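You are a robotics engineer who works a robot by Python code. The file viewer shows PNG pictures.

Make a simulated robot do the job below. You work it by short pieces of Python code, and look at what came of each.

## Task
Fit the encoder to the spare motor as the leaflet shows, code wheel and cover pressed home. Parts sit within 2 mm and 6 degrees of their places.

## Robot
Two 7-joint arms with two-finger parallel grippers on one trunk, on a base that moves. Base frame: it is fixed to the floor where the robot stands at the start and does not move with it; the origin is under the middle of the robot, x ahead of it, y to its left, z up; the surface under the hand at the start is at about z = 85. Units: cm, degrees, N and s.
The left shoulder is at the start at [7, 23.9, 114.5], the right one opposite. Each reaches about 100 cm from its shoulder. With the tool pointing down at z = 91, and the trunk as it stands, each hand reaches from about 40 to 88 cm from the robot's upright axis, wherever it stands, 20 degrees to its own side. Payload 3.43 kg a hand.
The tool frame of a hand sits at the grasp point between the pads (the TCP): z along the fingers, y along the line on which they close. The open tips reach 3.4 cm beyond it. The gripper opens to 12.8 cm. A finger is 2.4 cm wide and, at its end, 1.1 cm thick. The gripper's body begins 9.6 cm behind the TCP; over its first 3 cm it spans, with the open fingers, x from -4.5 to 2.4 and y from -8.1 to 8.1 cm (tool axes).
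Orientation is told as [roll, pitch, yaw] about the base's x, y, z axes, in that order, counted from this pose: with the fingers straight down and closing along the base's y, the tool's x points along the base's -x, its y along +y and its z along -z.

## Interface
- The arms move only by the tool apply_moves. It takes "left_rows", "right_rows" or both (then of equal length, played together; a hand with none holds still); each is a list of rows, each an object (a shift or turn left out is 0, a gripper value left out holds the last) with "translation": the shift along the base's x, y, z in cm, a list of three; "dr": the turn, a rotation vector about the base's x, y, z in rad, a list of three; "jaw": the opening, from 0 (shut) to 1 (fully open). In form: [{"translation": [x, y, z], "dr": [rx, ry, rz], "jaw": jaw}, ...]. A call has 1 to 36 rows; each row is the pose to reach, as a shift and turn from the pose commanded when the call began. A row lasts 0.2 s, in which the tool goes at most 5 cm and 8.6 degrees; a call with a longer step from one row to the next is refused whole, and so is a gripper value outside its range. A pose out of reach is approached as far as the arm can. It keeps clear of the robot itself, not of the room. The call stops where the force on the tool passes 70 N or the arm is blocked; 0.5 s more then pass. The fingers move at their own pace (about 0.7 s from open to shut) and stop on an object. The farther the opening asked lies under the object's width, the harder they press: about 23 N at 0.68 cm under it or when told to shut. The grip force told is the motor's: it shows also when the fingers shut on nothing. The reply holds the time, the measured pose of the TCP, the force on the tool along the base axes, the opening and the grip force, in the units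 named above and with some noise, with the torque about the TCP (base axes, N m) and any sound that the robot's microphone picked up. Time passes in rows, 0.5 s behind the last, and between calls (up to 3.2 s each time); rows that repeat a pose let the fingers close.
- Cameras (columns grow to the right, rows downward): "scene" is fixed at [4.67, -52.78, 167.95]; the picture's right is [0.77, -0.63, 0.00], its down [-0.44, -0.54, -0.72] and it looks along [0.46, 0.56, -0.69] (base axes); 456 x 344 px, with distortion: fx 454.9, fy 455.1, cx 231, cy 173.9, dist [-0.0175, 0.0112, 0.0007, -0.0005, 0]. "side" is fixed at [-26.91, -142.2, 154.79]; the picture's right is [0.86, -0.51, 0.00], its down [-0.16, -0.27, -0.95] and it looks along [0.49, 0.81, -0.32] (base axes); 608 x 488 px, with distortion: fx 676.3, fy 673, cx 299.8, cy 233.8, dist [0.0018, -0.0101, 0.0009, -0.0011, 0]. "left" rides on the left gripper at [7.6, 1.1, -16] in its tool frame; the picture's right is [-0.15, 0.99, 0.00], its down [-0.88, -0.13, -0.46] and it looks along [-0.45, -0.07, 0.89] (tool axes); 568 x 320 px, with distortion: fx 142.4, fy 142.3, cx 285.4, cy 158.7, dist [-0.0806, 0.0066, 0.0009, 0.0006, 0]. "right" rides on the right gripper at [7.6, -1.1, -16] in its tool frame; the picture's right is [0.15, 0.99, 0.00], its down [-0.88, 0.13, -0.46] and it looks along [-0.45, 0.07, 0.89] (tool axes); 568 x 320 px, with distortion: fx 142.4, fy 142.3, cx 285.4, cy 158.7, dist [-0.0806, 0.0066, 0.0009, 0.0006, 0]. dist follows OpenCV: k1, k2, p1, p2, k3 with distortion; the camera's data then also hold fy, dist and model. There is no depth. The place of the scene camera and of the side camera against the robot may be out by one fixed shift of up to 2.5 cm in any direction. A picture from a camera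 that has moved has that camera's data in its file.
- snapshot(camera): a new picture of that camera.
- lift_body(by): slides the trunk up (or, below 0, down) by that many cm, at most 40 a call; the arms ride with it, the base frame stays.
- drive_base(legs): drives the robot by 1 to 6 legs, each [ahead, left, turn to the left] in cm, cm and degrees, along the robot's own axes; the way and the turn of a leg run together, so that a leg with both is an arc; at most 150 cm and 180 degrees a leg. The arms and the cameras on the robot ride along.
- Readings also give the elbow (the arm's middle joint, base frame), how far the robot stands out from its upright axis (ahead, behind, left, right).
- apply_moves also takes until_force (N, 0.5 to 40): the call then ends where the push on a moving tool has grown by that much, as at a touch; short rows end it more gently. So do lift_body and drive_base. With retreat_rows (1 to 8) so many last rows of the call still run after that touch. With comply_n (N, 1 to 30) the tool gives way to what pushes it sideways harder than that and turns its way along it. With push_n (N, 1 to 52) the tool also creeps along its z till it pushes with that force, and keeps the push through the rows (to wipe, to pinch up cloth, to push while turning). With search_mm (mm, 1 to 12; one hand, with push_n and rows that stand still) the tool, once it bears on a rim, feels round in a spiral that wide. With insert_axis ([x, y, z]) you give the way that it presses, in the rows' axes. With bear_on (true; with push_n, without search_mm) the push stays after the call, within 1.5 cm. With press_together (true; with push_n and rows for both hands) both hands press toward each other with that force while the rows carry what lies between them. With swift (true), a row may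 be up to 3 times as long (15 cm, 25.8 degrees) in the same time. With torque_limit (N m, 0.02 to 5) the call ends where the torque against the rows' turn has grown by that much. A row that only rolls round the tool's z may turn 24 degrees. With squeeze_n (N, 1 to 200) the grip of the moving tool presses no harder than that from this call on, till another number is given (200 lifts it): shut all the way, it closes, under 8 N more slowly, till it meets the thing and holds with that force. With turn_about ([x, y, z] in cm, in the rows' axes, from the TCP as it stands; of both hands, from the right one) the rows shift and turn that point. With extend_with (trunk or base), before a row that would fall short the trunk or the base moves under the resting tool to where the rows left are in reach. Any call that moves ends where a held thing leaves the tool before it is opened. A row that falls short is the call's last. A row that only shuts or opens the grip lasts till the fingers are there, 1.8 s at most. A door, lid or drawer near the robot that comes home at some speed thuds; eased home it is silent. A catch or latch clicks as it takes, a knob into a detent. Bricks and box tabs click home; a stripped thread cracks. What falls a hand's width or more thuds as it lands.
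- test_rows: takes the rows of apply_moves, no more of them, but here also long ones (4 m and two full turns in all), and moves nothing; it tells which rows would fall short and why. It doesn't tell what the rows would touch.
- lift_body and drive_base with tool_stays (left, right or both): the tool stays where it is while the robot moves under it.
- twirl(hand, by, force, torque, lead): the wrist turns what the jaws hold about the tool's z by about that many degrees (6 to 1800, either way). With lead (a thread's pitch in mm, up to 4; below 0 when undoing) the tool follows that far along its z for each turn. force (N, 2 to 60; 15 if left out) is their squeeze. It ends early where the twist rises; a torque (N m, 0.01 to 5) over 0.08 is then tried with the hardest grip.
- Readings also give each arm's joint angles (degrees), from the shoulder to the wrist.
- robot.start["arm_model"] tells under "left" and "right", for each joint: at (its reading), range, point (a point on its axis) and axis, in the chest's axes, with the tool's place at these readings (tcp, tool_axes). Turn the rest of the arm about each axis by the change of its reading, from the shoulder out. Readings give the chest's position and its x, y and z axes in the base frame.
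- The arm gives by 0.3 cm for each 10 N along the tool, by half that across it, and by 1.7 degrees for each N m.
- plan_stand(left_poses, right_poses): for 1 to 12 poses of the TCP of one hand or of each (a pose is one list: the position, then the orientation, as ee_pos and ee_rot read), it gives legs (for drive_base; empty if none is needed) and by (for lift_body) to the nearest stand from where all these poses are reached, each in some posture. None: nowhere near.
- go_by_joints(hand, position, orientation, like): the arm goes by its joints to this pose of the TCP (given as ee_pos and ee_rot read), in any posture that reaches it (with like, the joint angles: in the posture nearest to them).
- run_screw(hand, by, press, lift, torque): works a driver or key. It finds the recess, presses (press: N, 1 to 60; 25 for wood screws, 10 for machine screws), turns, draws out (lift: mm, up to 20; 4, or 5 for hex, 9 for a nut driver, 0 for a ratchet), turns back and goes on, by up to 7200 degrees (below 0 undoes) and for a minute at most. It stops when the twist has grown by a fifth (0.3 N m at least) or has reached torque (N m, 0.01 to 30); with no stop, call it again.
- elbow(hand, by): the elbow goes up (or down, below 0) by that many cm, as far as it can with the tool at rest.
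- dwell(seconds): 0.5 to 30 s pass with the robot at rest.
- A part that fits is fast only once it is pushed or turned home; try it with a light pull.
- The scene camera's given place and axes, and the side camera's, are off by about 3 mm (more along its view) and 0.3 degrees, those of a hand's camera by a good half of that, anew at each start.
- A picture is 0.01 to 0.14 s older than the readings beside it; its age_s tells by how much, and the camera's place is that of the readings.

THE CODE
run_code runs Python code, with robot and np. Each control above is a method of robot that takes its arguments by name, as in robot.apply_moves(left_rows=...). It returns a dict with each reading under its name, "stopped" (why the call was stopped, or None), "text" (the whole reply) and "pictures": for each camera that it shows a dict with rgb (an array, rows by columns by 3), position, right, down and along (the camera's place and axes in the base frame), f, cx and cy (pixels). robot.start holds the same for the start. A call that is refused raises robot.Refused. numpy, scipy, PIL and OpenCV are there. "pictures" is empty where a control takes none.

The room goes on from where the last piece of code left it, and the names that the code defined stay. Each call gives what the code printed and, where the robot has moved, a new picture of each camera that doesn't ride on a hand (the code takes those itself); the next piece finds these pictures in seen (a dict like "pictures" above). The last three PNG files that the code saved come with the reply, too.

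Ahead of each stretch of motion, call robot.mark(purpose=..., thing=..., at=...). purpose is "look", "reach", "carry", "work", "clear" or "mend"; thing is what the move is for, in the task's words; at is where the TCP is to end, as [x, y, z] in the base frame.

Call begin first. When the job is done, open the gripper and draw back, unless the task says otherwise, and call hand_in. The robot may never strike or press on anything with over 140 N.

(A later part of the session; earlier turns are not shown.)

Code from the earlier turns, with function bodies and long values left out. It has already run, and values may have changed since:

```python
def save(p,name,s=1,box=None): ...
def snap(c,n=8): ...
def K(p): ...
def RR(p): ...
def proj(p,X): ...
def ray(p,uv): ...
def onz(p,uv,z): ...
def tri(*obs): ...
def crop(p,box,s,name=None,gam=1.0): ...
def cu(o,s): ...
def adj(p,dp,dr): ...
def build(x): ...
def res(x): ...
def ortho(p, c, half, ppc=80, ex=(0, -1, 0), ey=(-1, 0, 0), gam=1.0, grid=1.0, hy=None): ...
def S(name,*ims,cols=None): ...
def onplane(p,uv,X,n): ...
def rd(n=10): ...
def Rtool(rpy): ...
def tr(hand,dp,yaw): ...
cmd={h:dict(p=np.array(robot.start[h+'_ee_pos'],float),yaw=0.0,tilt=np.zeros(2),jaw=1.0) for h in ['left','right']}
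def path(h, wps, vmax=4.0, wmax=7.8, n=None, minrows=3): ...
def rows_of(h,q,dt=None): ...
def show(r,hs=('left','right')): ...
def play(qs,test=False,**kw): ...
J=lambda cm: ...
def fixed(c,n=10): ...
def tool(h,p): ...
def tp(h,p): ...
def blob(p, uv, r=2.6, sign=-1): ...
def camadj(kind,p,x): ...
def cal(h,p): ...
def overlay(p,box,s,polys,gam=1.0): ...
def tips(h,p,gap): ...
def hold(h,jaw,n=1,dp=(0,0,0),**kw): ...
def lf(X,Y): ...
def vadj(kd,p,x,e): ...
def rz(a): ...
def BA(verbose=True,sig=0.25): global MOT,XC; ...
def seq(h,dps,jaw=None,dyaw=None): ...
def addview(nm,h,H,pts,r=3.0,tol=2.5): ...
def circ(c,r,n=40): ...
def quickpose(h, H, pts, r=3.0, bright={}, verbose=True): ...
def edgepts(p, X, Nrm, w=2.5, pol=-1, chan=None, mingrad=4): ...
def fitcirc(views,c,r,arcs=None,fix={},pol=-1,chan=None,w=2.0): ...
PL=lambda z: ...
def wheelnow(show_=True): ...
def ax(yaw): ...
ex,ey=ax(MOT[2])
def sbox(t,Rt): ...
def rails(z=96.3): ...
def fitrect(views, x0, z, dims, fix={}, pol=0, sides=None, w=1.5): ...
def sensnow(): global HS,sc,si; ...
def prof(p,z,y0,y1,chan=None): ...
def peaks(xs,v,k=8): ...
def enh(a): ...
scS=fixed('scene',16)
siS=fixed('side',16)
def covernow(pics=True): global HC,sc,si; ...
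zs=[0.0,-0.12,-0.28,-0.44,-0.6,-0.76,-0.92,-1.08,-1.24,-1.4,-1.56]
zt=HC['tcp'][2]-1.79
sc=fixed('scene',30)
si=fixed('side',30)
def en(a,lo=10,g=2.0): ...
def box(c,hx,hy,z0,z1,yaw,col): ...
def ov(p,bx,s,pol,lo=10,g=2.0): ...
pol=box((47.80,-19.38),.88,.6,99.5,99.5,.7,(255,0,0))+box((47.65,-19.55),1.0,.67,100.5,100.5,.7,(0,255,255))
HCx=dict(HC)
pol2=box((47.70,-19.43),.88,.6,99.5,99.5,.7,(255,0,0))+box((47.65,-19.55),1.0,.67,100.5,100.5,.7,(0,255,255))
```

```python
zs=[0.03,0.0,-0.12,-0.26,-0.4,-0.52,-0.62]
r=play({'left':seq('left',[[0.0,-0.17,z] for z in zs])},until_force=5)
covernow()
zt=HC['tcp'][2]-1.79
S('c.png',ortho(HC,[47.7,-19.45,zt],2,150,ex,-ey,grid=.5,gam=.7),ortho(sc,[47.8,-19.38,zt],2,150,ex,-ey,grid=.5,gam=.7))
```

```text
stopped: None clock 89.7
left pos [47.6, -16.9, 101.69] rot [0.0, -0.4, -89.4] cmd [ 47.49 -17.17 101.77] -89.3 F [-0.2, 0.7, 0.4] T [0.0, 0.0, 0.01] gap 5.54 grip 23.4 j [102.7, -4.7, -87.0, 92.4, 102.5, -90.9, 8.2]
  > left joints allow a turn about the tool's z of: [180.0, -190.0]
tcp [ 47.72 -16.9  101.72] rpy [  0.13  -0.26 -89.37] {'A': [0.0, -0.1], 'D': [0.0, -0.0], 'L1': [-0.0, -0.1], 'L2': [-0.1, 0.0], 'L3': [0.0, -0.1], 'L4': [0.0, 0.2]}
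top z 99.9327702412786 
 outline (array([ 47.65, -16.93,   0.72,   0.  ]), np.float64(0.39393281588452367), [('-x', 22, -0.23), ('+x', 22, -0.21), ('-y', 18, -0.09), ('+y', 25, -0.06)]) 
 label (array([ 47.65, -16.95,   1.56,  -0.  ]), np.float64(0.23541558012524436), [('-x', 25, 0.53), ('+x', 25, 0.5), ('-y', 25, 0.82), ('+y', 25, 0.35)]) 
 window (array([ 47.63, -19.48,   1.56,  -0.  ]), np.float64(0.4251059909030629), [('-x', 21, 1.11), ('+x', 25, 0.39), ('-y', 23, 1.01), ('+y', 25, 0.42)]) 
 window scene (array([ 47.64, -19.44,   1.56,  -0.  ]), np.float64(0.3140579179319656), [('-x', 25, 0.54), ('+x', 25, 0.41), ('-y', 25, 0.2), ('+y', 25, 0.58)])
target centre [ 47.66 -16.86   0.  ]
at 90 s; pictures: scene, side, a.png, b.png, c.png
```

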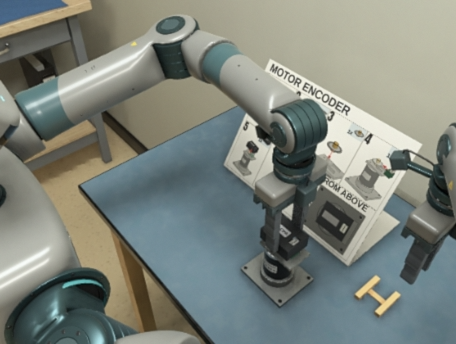

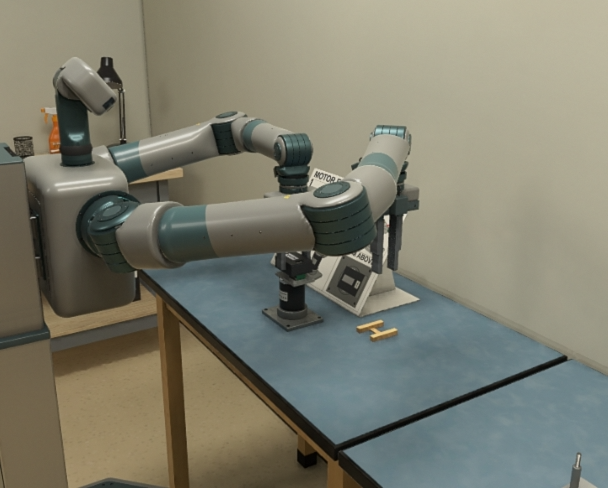

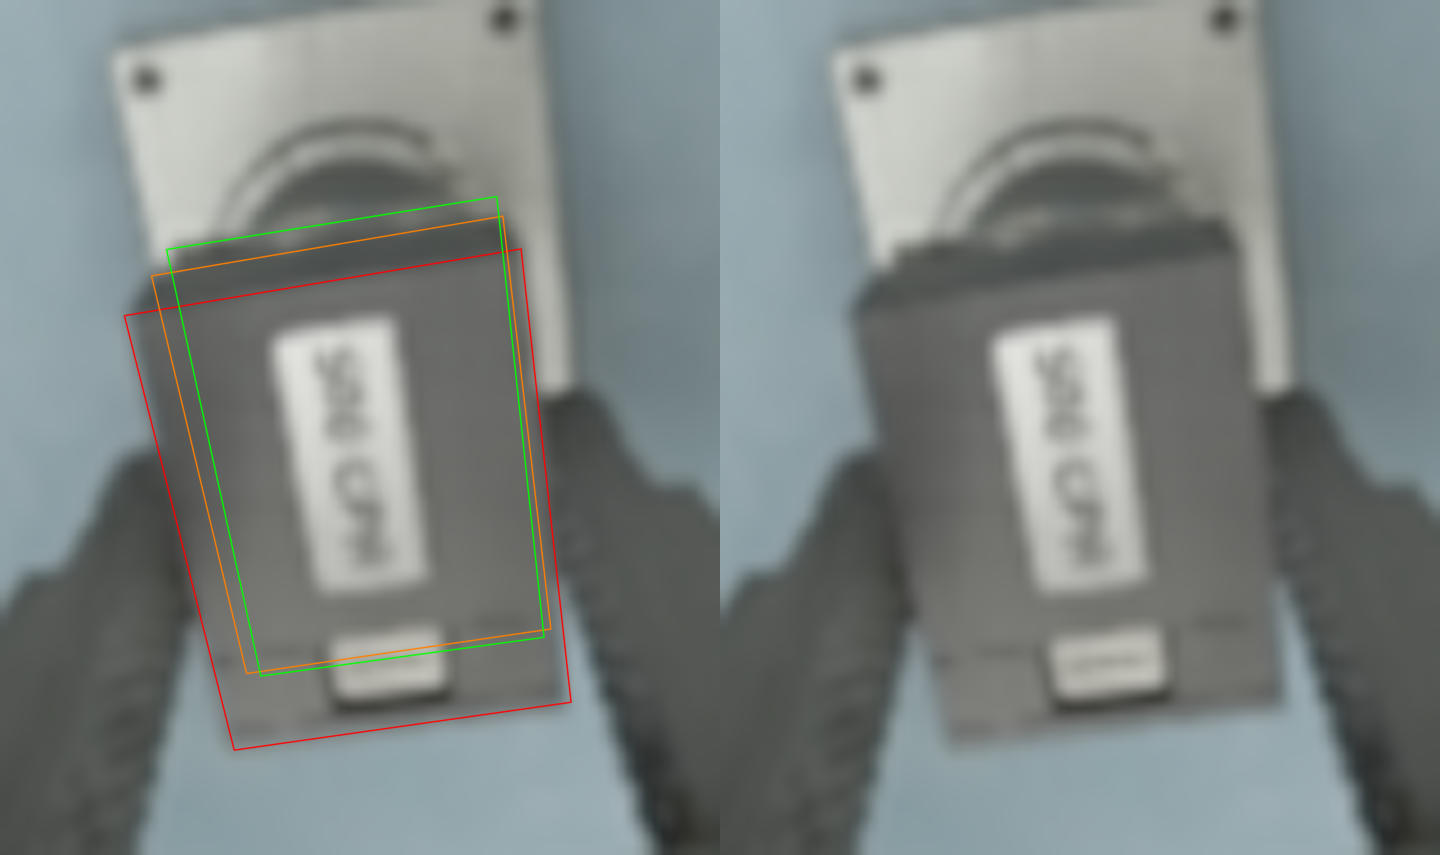

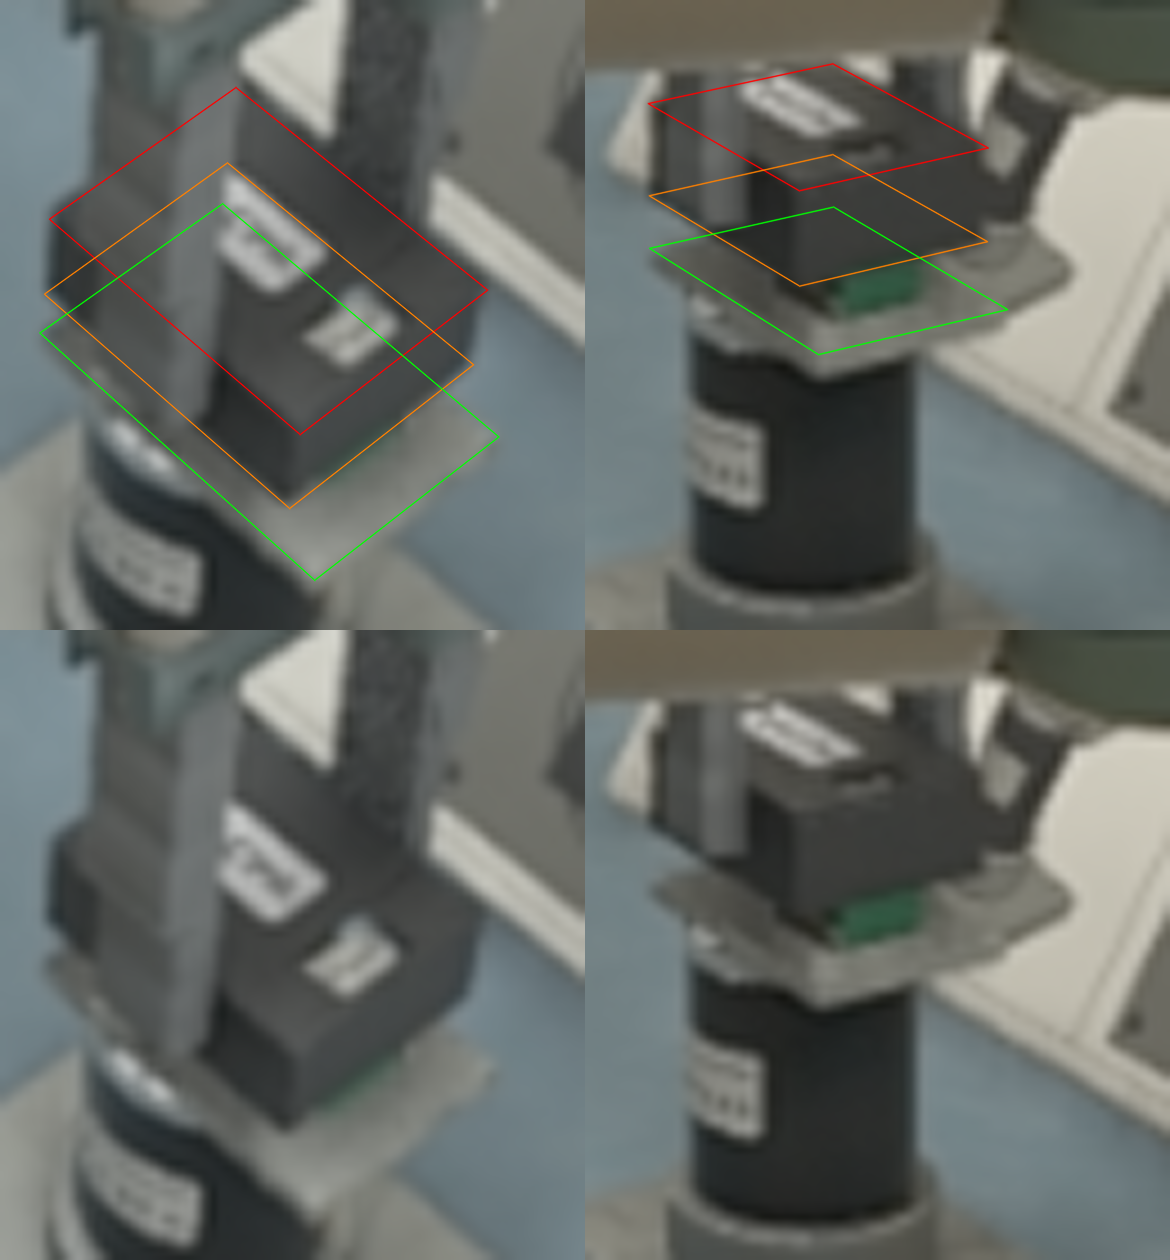

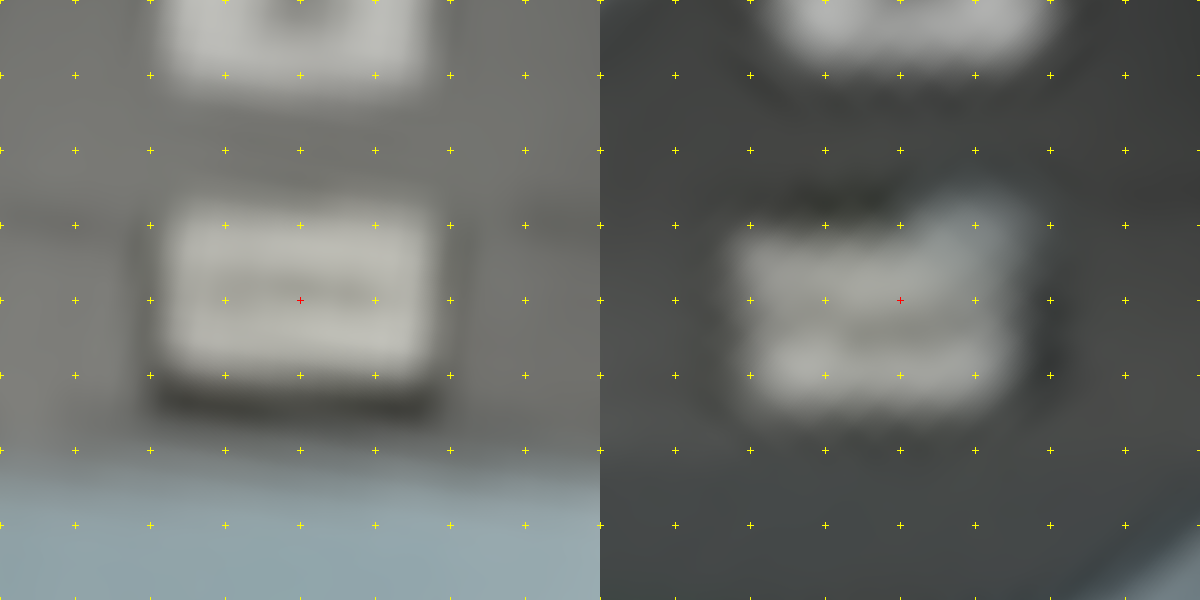

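```python
zs=np.r_[-0.12,-0.3,-0.5,-0.7,-0.9,-1.05,-1.2,-1.32,-1.44,-1.56,-1.68,-1.8,-1.92,-2.04,-2.16,-2.28]
r=play({'left':seq('left',[[0.0,0.0,z] for z in zs])},until_force=14)
covernow()
```

```text
stopped: stopped in row 14 (left hand): the force on the tool changed by as much as was asked; the commanded pose now lies on the row's line, as far along as the tool got clock 93.1
left pos [47.69, -16.96, 100.58] rot [-0.3, -0.1, -89.3] cmd [ 47.69 -16.96 100.58] -89.3 F [-1.0, 0.9, 0.9] T [0.02, 0.0, 0.04] gap 5.54 grip 23.6 j [101.6, -4.9, -87.7, 92.4, 101.6, -90.6, 8.3]
  > left joints allow a turn about the tool's z of: [180.0, -190.0]
  > heard: snap
  > stopped in row 14 (left hand): the force on the tool changed by as much as was asked; the commanded pose now lies on the row's line, as far along as the tool got
tcp [ 47.75 -16.96 100.39] rpy [ -0.07   0.1  -89.25] {'A': [-0.0, 0.0], 'D': [0.2, -0.0], 'L1': [-0.1, -0.1], 'L2': [-0.1, -0.0], 'L3': [0.1, -0.0], 'L4': [0.0, 0.2]}
top z 98.60419013741402 
 outline (array([ 47.67, -17.  ,   0.74,   0.  ]), np.float64(0.4137952932573884), [('-x', 18, -0.39), ('+x', 22, -0.25), ('-y', 25, -0.61), ('+y', 25, -0.2)]) 
 label (array([ 47.68, -17.  ,   2.24,  -0.  ]), np.float64(0.25946390499489297), [('-x', 25, 0.52), ('+x', 25, 0.5), ('-y', 25, 0.8), ('+y', 25, 0.34)]) 
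 window (array([ 47.6 , -19.58,   2.24,  -0.  ]), np.float64(0.5679503855787974), [('-x', 24, 0.17), ('+x', 25, -0.04), ('-y', 25, 0.18), ('+y', 25, 0.08)]) 
 window scene (array([ 47.85, -19.48,   2.24,   0.  ]), np.float64(0.12552496187350612), [('-x', 11, -0.07), ('+x', 4, -0.27), ('-y', 25, -0.01), ('+y', 2, -0.17)])
target centre [ 47.66 -16.86   0.  ]
at 93 s; pictures: scene, side, a.png, b.png
```

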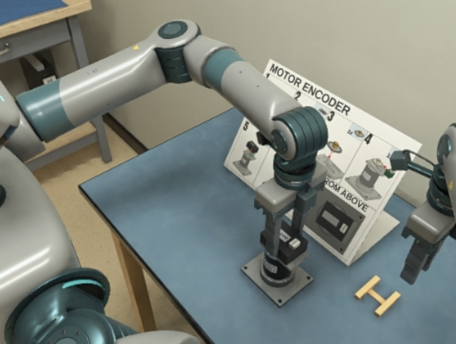

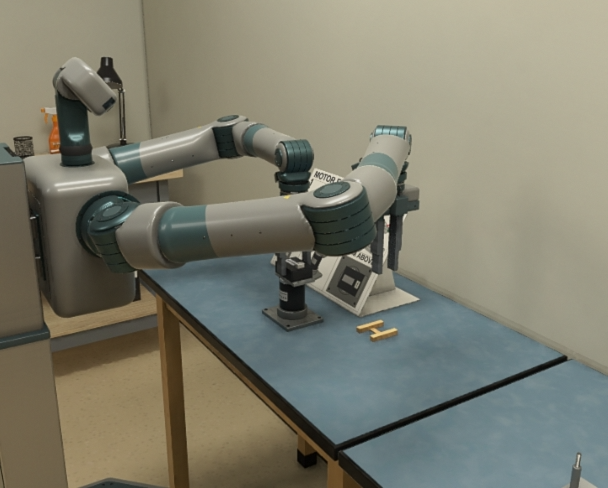

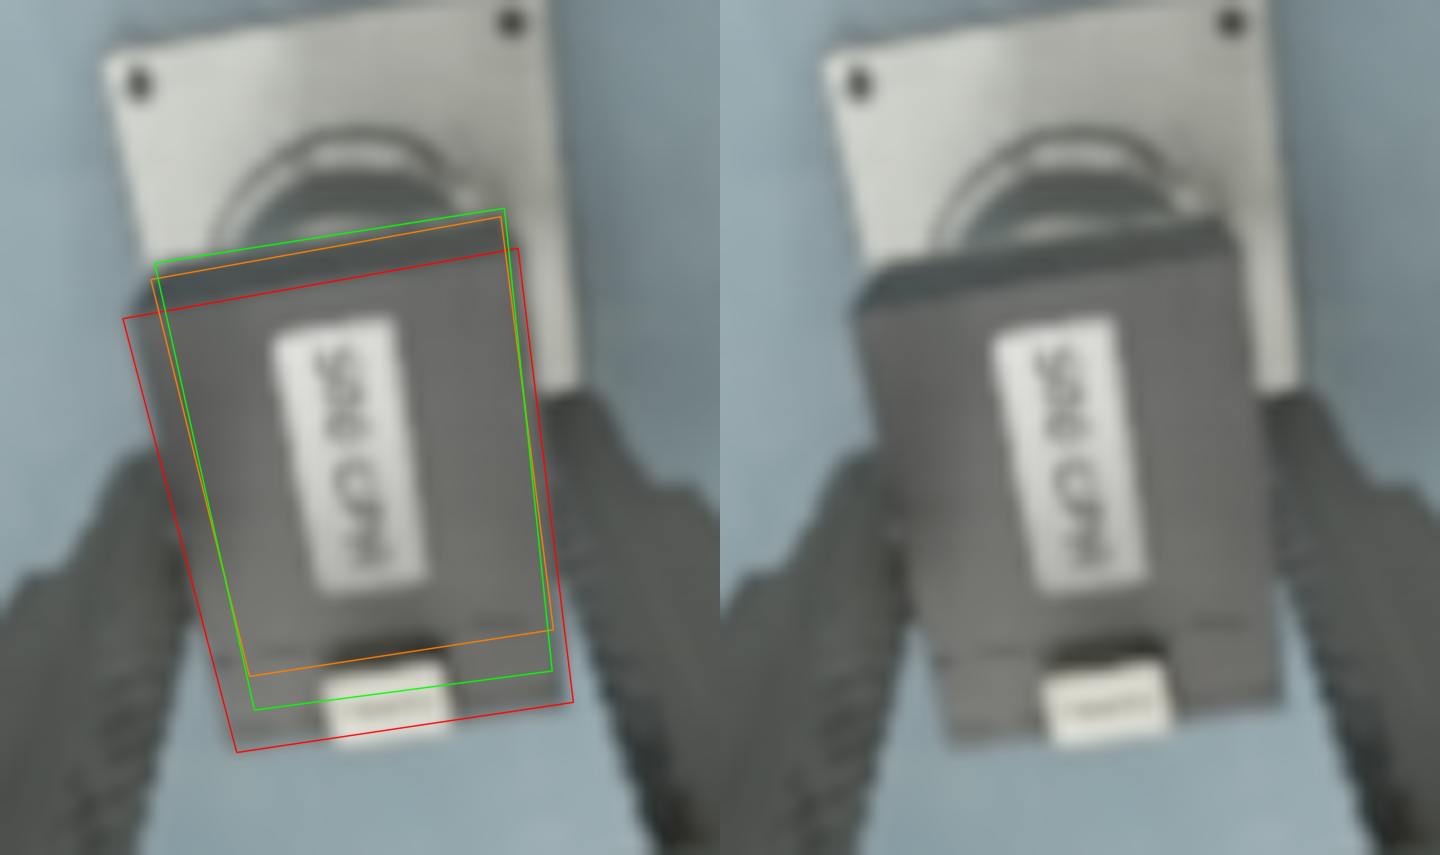

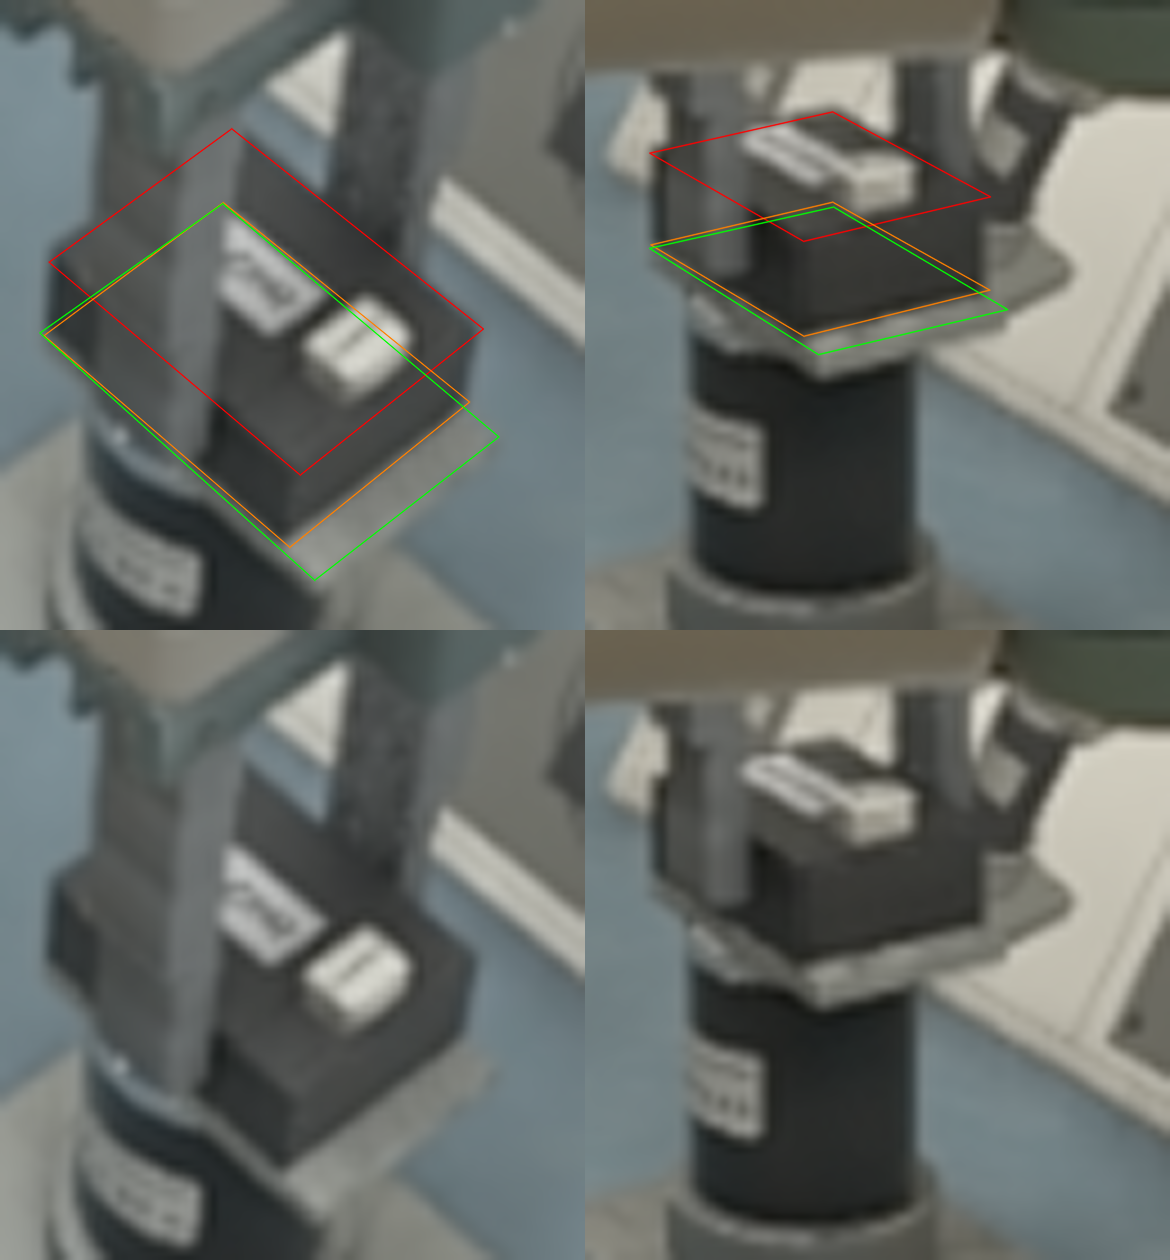

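```python
p0=cmd['left']['p'].copy()
robot.mark(purpose='clear',thing='encoder cover',at=[46,-4,113])
q0=seq('left',[[0,0,0]],jaw=J(8.0))
sv=dict(cmd['left']); cmd['left']['jaw']=J(8.0)
q=path('left',[(p0+[0,0.1,4],-89.3,J(8.5)),([47,-12,110],-89.3,J(9)),([46,-4,113],-89.3,J(9))],vmax=3.0)
cmd['left']=sv
r=play({'left':np.vstack([q0,q])})
sc=fixed('scene',20);si=fixed('side',20); HF=snap('left',12)
S('a.png',crop(sc,(240,212,320,312),8,gam=.75),crop(si,(255,240,335,340),8,gam=.75))
HFq=quickpose('left',HF,['A','D','L1','L2','L3','L4'])
print('plate',fitrect([sc],MOT[:3],95.87,(-2.8,2.8,-5.4,3.0),fix={3:0},pol=0,sides=[('-y',)]))
print('cover scene',fitrect([sc],[47.7,-16.85,0.8],98.6,(-2.78,2.78,-3.66,3.66),fix={3:0},pol=0,sides=[('+x','+y')]))
print('connector scene',fitrect([sc],[47.8,-19.4,0.5],99.47,(-.88,.88,-.6,.6),fix={3:0,2:0.7},pol=-1,w=1.2))
S('b.png',ortho(sc,[47.65,-17,98.6],5.5,60,gam=.7),ortho(HFq,[47.65,-17,98.6],5.5,60,gam=.7))
```

```text
stopped: None clock 96.0
left pos [45.9, -4.08, 112.88] rot [0.0, -0.2, -89.3] cmd [ 46.  -4. 113.] -89.3 F [-0.5, 0.0, -0.1] T [0.0, -0.01, 0.0] gap 9.0 grip 0.0 j [110.2, 11.6, -78.3, 105.2, 113.3, -99.0, 8.2]
  > left joints allow a turn about the tool's z of: [180.0, -210.0]
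tcp [ 46.1   -3.98 112.81] rpy [  0.15  -0.07 -89.1 ] {'A': [0.2, 0.2], 'L1': [0.1, 0.2], 'L3': [-0.9, -0.9]}
plate (array([8486.85,  191.35,  107.17,    0.  ]), np.float64(0.0), [('-y', 0, 0)])
cover scene (array([ 47.8 , -16.77,   0.65,   0.  ]), np.float64(0.0759505791626411), [('+x', 25, -0.0), ('+y', 20, 0.0)])
connector scene (array([ 47.82, -19.45,   0.7 ,   0.  ]), np.float64(0.1303157921507264), [('-x', 25, -0.29), ('+x', 25, -0.34), ('-y', 25, -0.17), ('+y', 25, -0.15)])
at 96 s; pictures: scene, side, a.png, b.png
```

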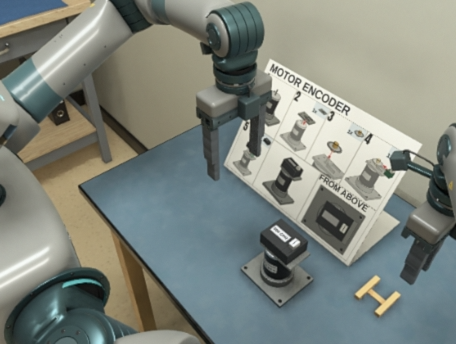

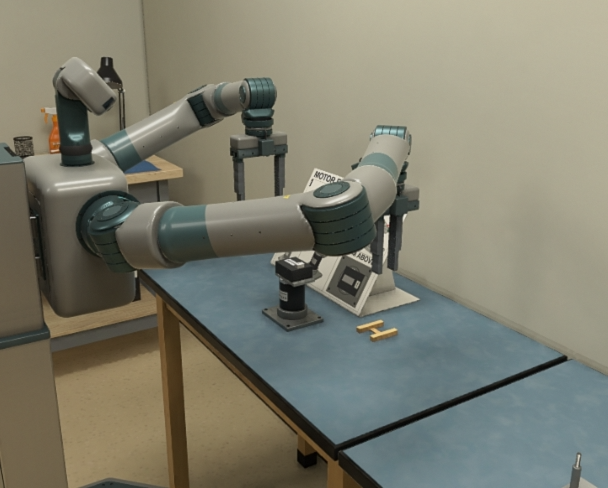

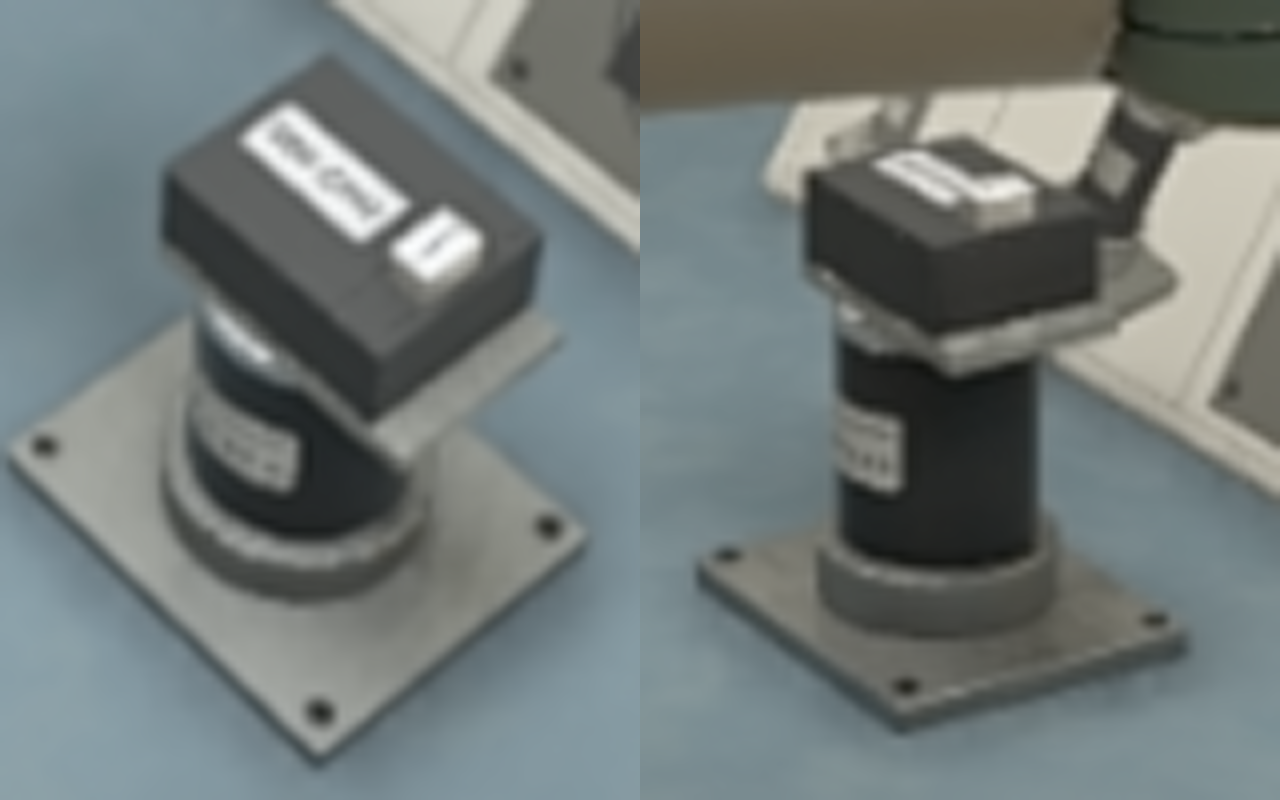

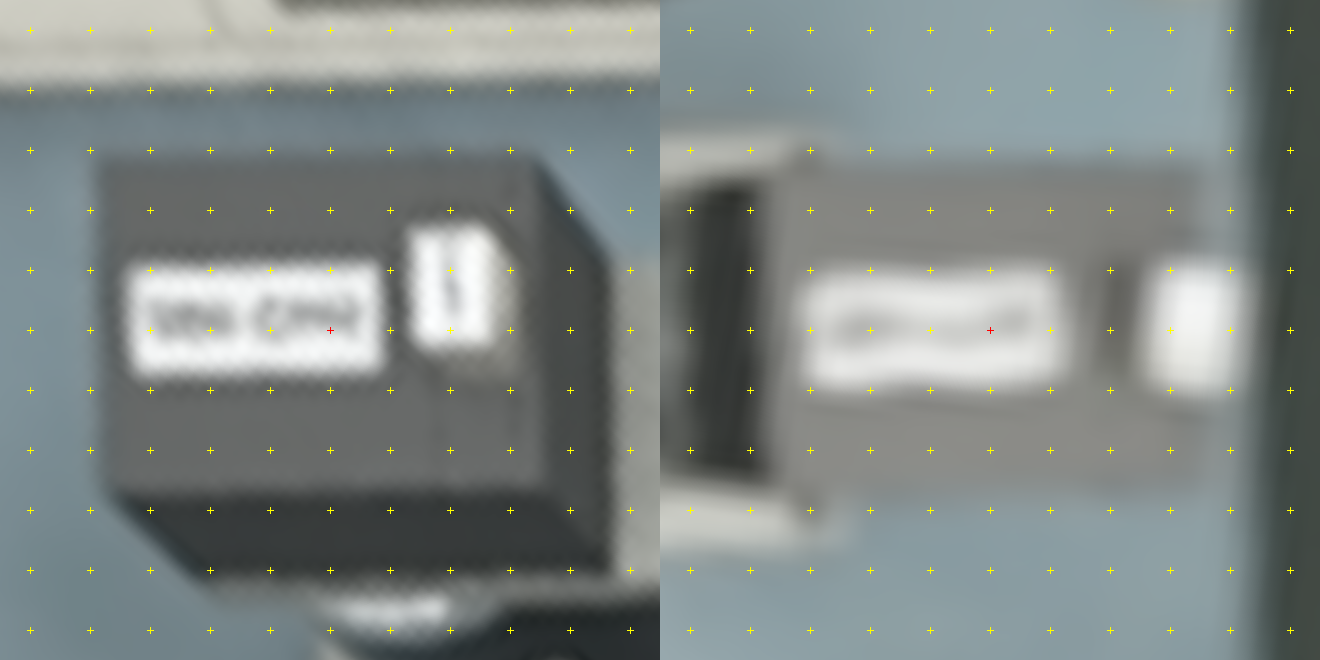

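Request:
hand_in()

```text
Handed in.
```

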